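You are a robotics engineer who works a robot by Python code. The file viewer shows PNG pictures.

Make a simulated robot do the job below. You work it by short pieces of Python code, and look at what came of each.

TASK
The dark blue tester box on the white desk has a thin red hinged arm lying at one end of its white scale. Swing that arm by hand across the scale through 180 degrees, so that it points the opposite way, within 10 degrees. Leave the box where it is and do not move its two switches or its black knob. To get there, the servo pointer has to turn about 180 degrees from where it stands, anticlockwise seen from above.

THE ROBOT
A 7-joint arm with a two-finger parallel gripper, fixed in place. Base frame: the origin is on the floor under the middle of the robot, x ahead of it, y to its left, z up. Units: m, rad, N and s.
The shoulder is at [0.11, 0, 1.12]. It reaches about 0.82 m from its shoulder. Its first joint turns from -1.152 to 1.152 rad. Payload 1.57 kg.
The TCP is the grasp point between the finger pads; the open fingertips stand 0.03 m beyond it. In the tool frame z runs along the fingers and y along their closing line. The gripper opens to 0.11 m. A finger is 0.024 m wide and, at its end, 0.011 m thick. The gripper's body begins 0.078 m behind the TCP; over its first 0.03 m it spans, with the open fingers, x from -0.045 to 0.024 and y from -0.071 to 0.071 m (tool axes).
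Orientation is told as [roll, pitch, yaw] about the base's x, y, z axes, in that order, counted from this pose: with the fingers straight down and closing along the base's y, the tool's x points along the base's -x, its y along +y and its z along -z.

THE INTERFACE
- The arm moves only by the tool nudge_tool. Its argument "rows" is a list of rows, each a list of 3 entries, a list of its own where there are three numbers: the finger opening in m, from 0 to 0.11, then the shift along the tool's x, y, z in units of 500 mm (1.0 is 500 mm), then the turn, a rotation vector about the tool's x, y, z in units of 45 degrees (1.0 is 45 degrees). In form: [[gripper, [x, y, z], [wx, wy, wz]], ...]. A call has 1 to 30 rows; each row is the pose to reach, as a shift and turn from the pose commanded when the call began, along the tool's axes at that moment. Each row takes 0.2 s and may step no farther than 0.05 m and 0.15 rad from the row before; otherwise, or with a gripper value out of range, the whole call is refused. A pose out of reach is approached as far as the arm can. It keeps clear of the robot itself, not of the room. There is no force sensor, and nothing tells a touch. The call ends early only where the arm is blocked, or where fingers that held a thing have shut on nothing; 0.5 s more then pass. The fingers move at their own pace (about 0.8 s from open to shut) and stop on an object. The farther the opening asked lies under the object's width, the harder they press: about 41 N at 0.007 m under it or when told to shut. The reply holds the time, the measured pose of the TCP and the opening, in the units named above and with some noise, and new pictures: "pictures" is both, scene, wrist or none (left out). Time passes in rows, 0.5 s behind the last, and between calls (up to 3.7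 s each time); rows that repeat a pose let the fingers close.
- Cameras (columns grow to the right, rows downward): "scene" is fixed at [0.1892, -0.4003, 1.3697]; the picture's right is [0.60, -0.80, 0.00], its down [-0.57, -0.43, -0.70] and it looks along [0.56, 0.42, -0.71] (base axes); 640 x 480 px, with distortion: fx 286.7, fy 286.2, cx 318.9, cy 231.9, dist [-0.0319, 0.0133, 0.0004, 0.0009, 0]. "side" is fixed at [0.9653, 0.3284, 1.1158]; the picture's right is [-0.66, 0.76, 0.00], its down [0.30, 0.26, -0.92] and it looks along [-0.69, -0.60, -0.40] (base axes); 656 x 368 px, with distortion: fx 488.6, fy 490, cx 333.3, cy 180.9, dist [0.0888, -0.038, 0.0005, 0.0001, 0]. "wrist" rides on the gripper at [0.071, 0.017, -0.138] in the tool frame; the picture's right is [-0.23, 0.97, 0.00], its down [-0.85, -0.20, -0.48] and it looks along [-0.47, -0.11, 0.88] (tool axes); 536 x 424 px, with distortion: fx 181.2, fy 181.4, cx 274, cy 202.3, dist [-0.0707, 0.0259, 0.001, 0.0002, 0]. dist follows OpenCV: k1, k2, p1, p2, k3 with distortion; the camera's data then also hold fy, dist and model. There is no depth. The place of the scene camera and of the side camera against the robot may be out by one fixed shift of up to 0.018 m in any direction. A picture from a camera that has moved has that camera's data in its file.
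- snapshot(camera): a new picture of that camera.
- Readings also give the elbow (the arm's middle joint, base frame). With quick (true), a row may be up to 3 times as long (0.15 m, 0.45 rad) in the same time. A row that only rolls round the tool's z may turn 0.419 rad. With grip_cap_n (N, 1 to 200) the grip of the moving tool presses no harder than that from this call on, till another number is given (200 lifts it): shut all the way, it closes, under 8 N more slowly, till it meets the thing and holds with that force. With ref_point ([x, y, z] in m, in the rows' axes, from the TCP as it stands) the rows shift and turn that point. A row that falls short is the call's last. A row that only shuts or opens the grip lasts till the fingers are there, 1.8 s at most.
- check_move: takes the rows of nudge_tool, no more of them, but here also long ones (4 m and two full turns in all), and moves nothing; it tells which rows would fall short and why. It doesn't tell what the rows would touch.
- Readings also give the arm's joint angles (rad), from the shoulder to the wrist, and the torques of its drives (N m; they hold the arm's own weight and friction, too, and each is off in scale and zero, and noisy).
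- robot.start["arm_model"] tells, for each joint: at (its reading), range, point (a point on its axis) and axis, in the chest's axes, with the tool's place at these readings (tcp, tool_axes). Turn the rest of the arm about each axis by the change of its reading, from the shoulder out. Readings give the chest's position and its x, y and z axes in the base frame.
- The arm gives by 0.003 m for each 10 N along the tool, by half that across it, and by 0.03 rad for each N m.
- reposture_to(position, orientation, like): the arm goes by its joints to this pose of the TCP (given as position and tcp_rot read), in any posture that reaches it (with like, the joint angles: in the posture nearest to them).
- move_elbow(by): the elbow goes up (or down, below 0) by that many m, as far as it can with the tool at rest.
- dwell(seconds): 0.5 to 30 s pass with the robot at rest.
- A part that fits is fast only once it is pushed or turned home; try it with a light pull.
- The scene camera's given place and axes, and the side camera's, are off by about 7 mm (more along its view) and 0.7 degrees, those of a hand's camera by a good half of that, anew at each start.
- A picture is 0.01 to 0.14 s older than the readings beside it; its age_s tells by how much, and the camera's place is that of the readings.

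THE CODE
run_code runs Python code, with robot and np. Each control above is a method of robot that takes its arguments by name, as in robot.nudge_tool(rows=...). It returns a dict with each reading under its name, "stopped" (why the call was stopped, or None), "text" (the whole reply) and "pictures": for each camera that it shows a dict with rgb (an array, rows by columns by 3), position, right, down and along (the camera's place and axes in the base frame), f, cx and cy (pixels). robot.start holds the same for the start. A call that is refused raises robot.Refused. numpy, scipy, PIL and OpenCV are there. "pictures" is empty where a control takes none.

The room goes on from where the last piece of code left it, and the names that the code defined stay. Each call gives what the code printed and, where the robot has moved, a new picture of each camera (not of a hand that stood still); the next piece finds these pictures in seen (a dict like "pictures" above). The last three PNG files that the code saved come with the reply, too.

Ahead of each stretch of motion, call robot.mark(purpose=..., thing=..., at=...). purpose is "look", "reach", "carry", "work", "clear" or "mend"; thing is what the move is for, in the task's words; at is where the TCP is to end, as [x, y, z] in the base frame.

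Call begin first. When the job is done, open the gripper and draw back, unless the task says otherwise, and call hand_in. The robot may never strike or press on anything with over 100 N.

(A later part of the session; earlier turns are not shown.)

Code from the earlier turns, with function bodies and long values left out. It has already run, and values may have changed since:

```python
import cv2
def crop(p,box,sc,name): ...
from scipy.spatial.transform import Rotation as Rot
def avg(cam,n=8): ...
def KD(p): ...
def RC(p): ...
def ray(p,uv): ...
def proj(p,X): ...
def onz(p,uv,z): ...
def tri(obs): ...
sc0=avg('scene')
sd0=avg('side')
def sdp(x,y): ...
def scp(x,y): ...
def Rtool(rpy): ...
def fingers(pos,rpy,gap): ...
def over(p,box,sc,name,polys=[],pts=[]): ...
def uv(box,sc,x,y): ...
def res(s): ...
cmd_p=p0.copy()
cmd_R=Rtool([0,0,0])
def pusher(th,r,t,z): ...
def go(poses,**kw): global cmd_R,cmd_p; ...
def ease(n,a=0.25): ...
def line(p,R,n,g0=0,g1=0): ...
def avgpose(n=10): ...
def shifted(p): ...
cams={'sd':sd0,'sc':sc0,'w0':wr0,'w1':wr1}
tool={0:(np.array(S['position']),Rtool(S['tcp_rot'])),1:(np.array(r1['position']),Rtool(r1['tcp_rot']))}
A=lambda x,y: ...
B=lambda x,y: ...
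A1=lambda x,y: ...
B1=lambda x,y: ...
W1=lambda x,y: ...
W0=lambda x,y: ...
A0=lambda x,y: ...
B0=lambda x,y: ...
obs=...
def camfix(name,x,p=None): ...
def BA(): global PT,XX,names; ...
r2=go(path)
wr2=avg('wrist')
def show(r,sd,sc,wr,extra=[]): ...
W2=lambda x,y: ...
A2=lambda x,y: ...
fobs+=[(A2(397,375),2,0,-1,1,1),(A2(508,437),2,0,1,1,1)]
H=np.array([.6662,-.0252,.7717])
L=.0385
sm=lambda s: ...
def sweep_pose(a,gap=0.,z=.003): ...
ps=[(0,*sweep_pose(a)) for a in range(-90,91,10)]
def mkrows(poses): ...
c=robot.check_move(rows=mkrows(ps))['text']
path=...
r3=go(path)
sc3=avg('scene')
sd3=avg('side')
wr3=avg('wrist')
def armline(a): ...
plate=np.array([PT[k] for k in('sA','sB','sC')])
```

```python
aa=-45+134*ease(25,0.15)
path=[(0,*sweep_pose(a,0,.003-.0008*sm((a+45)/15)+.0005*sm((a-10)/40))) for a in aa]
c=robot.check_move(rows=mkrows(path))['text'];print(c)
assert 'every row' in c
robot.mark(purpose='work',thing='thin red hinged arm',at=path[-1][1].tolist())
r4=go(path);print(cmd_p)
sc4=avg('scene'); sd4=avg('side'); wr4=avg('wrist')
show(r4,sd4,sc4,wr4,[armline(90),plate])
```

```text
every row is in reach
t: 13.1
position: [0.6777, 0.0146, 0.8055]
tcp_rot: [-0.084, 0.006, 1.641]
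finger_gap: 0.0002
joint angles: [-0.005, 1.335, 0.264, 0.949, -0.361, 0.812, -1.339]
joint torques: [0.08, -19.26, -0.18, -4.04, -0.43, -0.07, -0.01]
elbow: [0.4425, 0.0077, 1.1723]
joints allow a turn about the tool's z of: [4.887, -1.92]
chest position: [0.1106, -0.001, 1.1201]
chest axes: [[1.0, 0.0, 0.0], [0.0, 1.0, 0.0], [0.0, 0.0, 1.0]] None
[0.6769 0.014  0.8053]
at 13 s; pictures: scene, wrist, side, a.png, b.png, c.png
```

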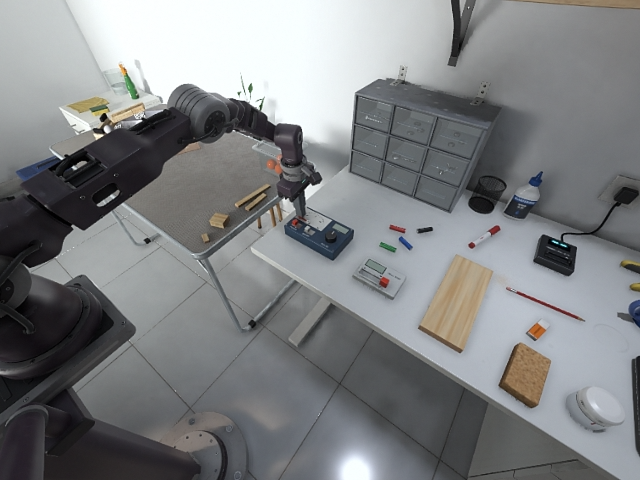

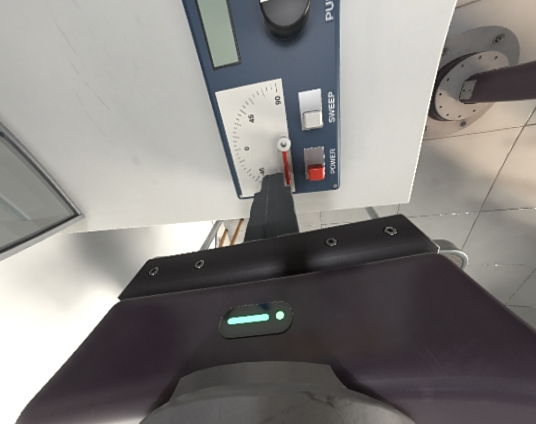

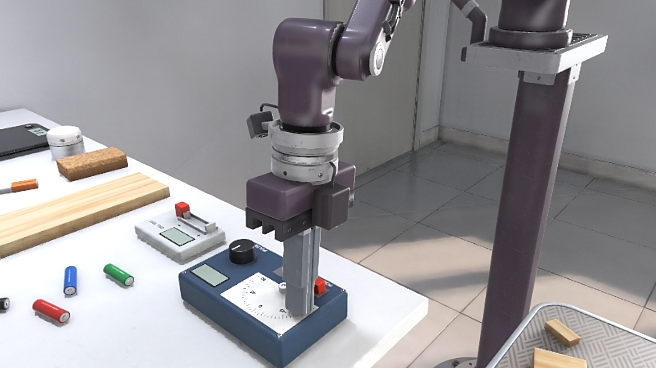

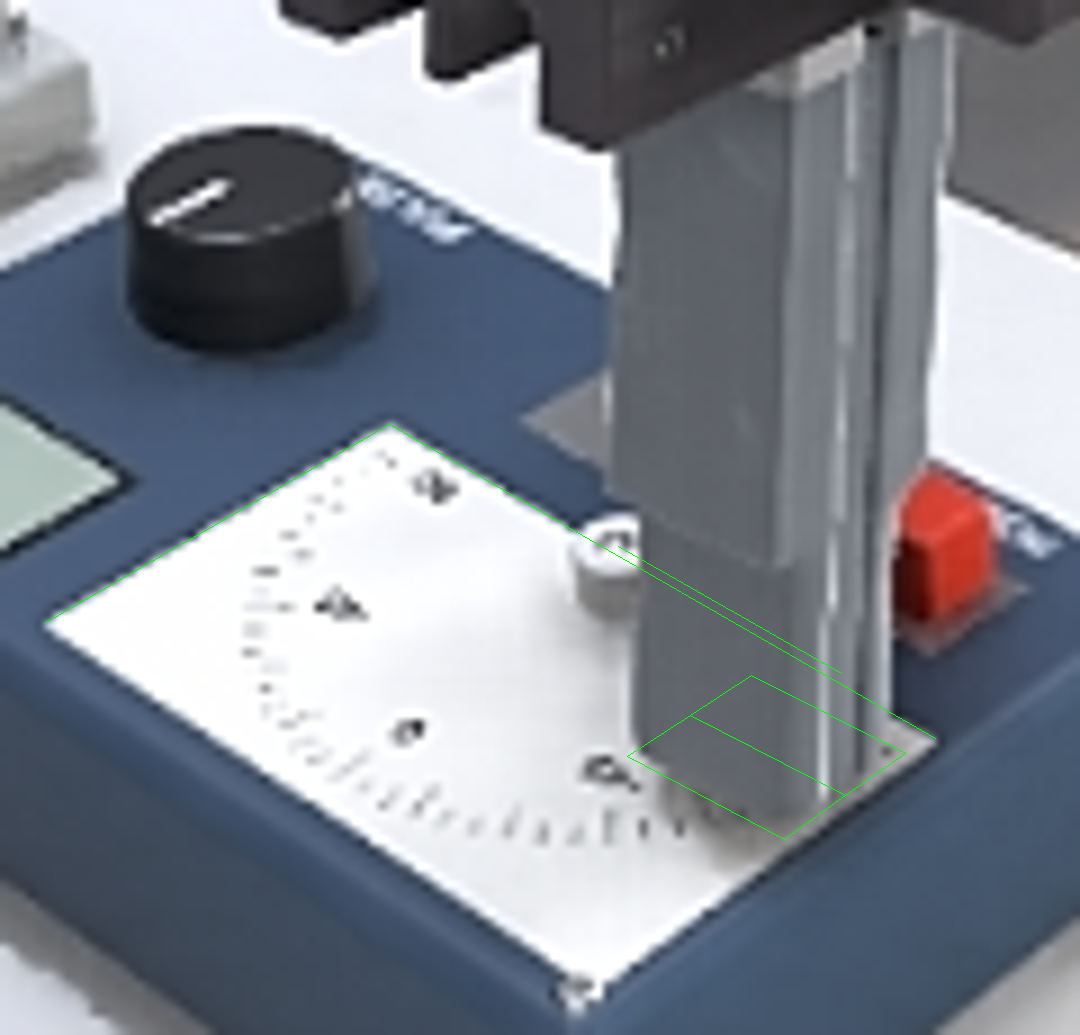

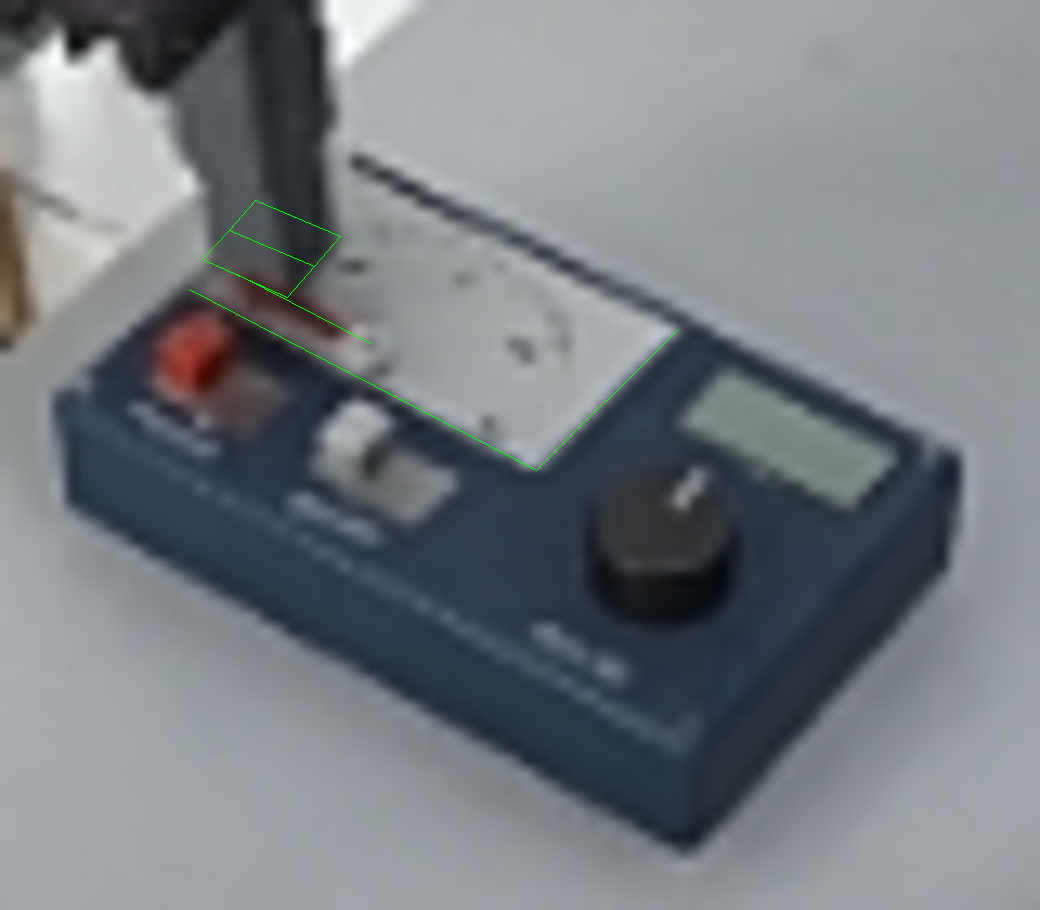

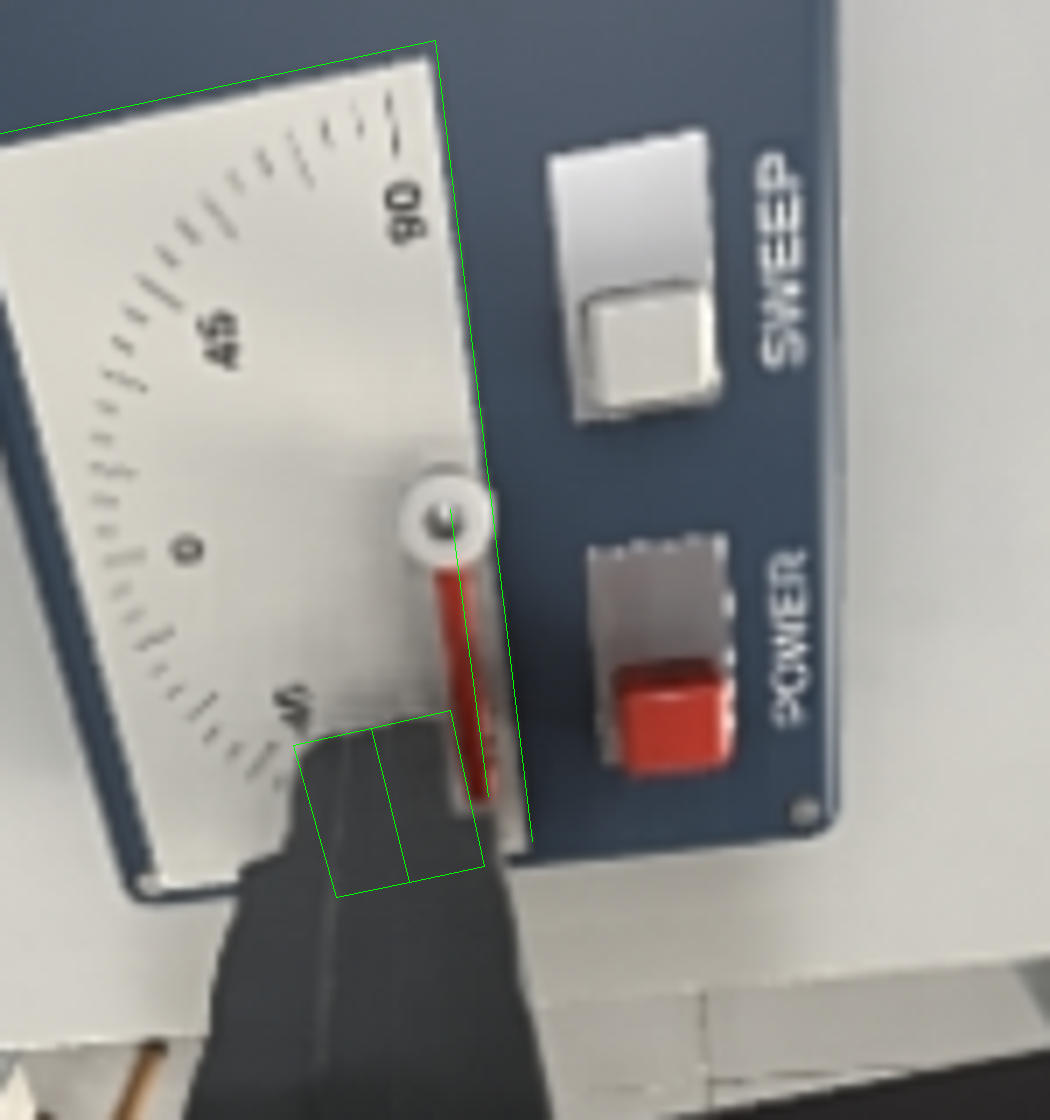

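```python
offs=[(0,[.003,0,.002]),(0,[.005,0,.012]),(0,[.003,0,.030]),(0,[-.003,0,.052]),(.028,[-.012,0,.074]),(.056,[-.024,0,.094]),(.084,[-.036,0,.110]),(.11,[-.046,0,.121]),(.11,[-.05,0,.125])]
path=[(g,cmd_p+np.array(o),cmd_R) for g,o in offs]
c=robot.check_move(rows=mkrows(path))['text'];print(c)
assert 'every row' in c
robot.mark(purpose='clear',thing='thin red hinged arm',at=path[-1][1].tolist())
r5=go(path)
sc5=avg('scene'); sd5=avg('side'); wr5=avg('wrist')
def armangle(p):
    im=p['rgb'].astype(np.float32);red=(im[...,0]-(im[...,1]+im[...,2])/2)/(im.sum(2)+30)
    an=np.arange(-110,110,.25);rr=np.linspace(.012,.035,16);sc=[]
    for a in an:
        u=proj(p,[H+[r*np.cos(np.radians(a)),r*np.sin(np.radians(a)),.0053] for r in rr]).astype(np.float32)
        sc.append(cv2.remap(red,u[None,:,0].copy(),u[None,:,1].copy(),cv2.INTER_LINEAR).mean())
    sc=np.array(sc);w=np.clip(sc-.6*sc.max(),0,None);return (an*w).sum()/w.sum()
for n,a,b in(('sd',sd0,sd5),('sc',sc0,sc5),('w',wr2,wr5)):
    x,y=armangle(camfix(n,XX,a)),armangle(camfix(n,XX,b));print(n,x,y,y-x)
crop(sd0,(170,225,360,368),5,'a.png');crop(sd5,(170,225,360,368),5,'b.png');crop(wr5,(170,40,330,200),6,'c.png')
```

```text
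every row is in reach
t: 15.4
position: [0.6265, 0.0136, 0.9312]
tcp_rot: [-0.087, 0.002, 1.639]
finger_gap: 0.1101
joint angles: [-0.012, 0.925, 0.204, 1.358, -0.243, 0.796, -1.346]
joint torques: [0.39, -16.97, -0.24, -4.44, -0.34, -0.08, -0.01]
elbow: [0.3908, 0.0105, 1.2991]
joints allow a turn about the tool's z of: [5.061, -2.269]
chest position: [0.1106, -0.001, 1.1201]
chest axes: [[1.0, 0.0, 0.0], [0.0, 1.0, 0.0], [0.0, 0.0, 1.0]] None
sd -89.12908319125063 87.69220564350256 176.8212888347532
sc -91.17837652213802 90.97438158125195 182.15275810338997
w -90.63428467015437 87.2447485476832 177.87903321783756
at 15 s; pictures: scene, wrist, side, a.png, b.png, c.png
```

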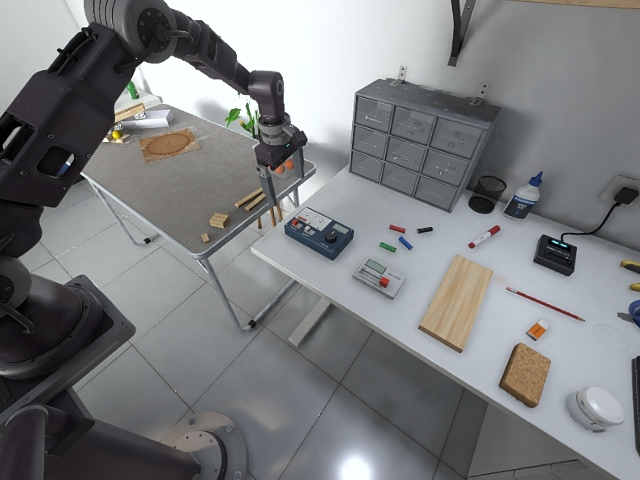

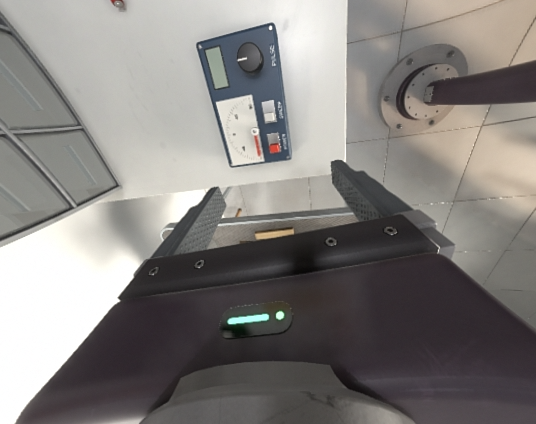

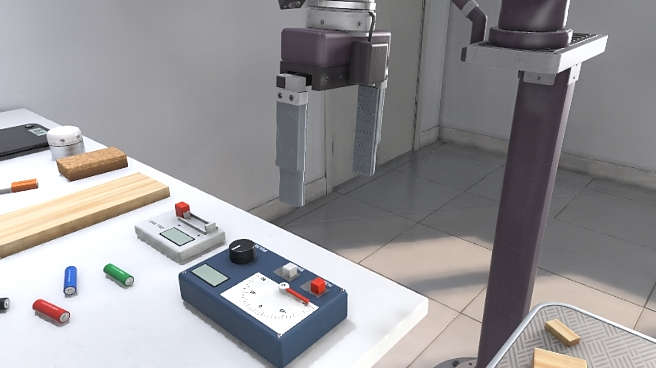

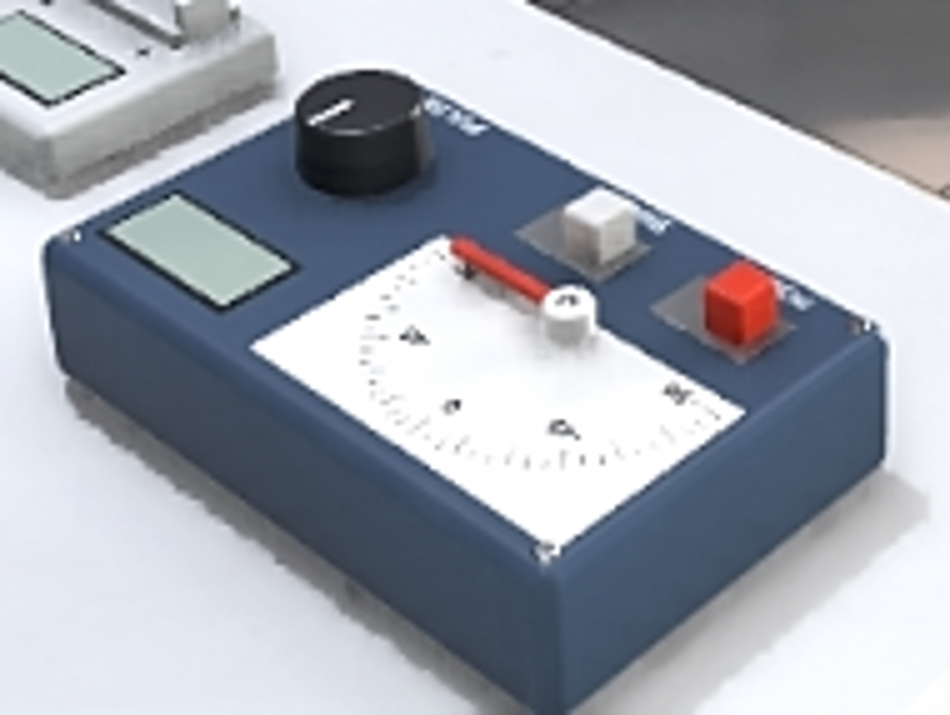

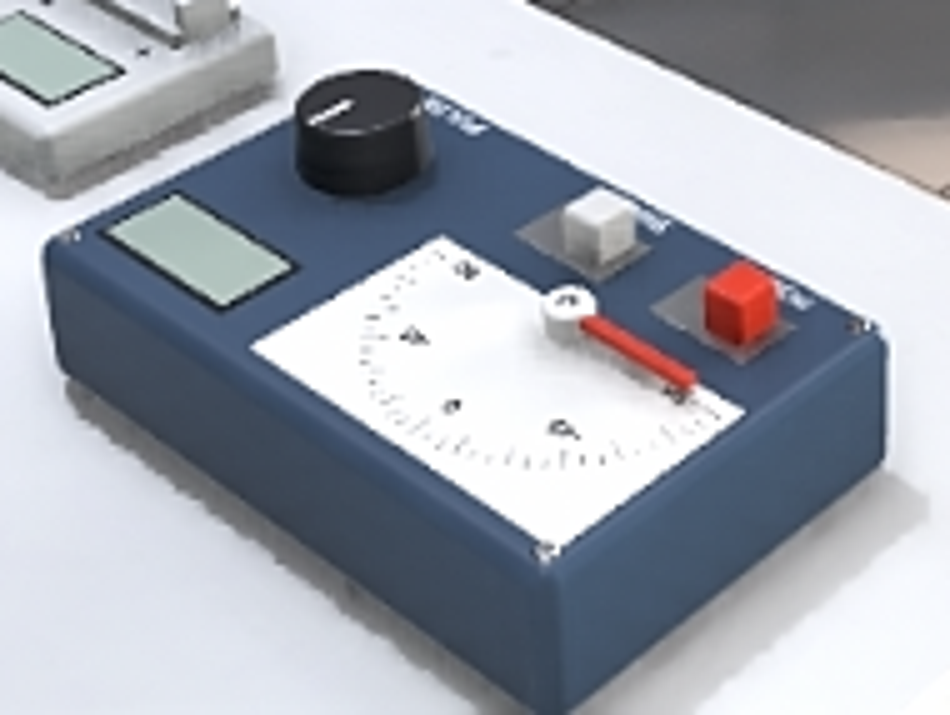

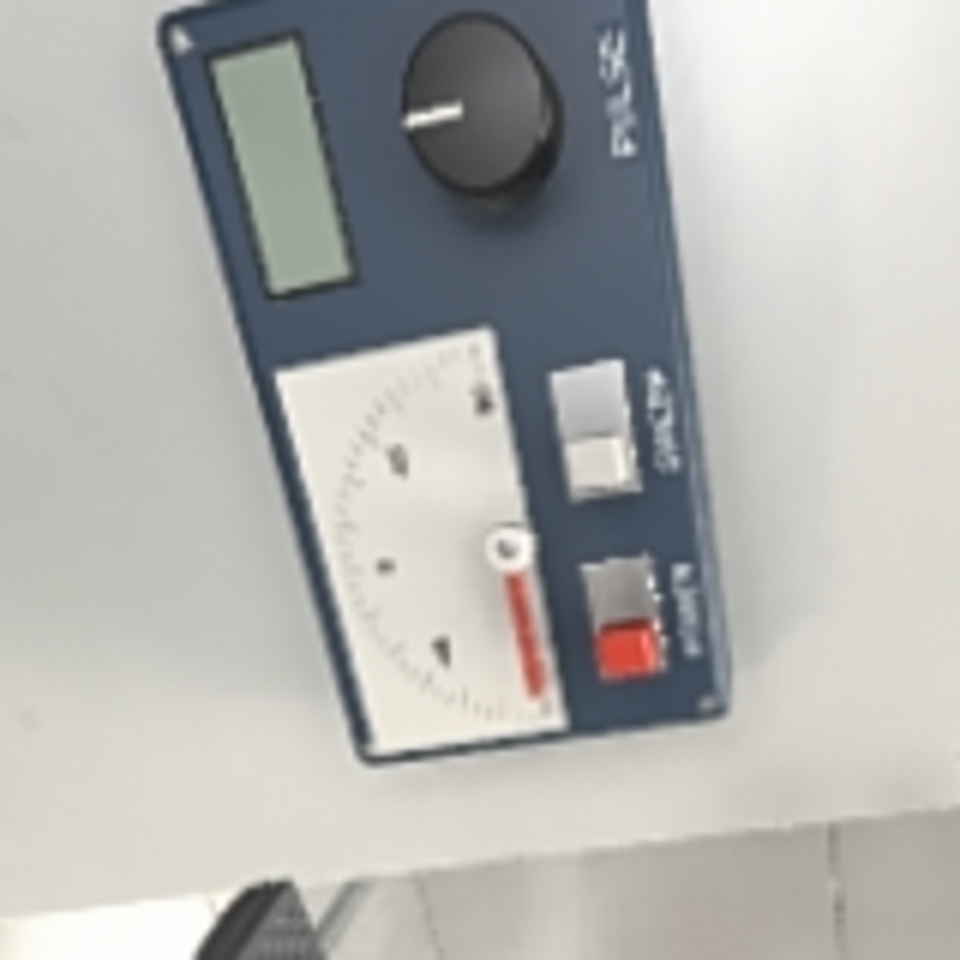

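Request:
hand_in()

```text
Handed in.
```

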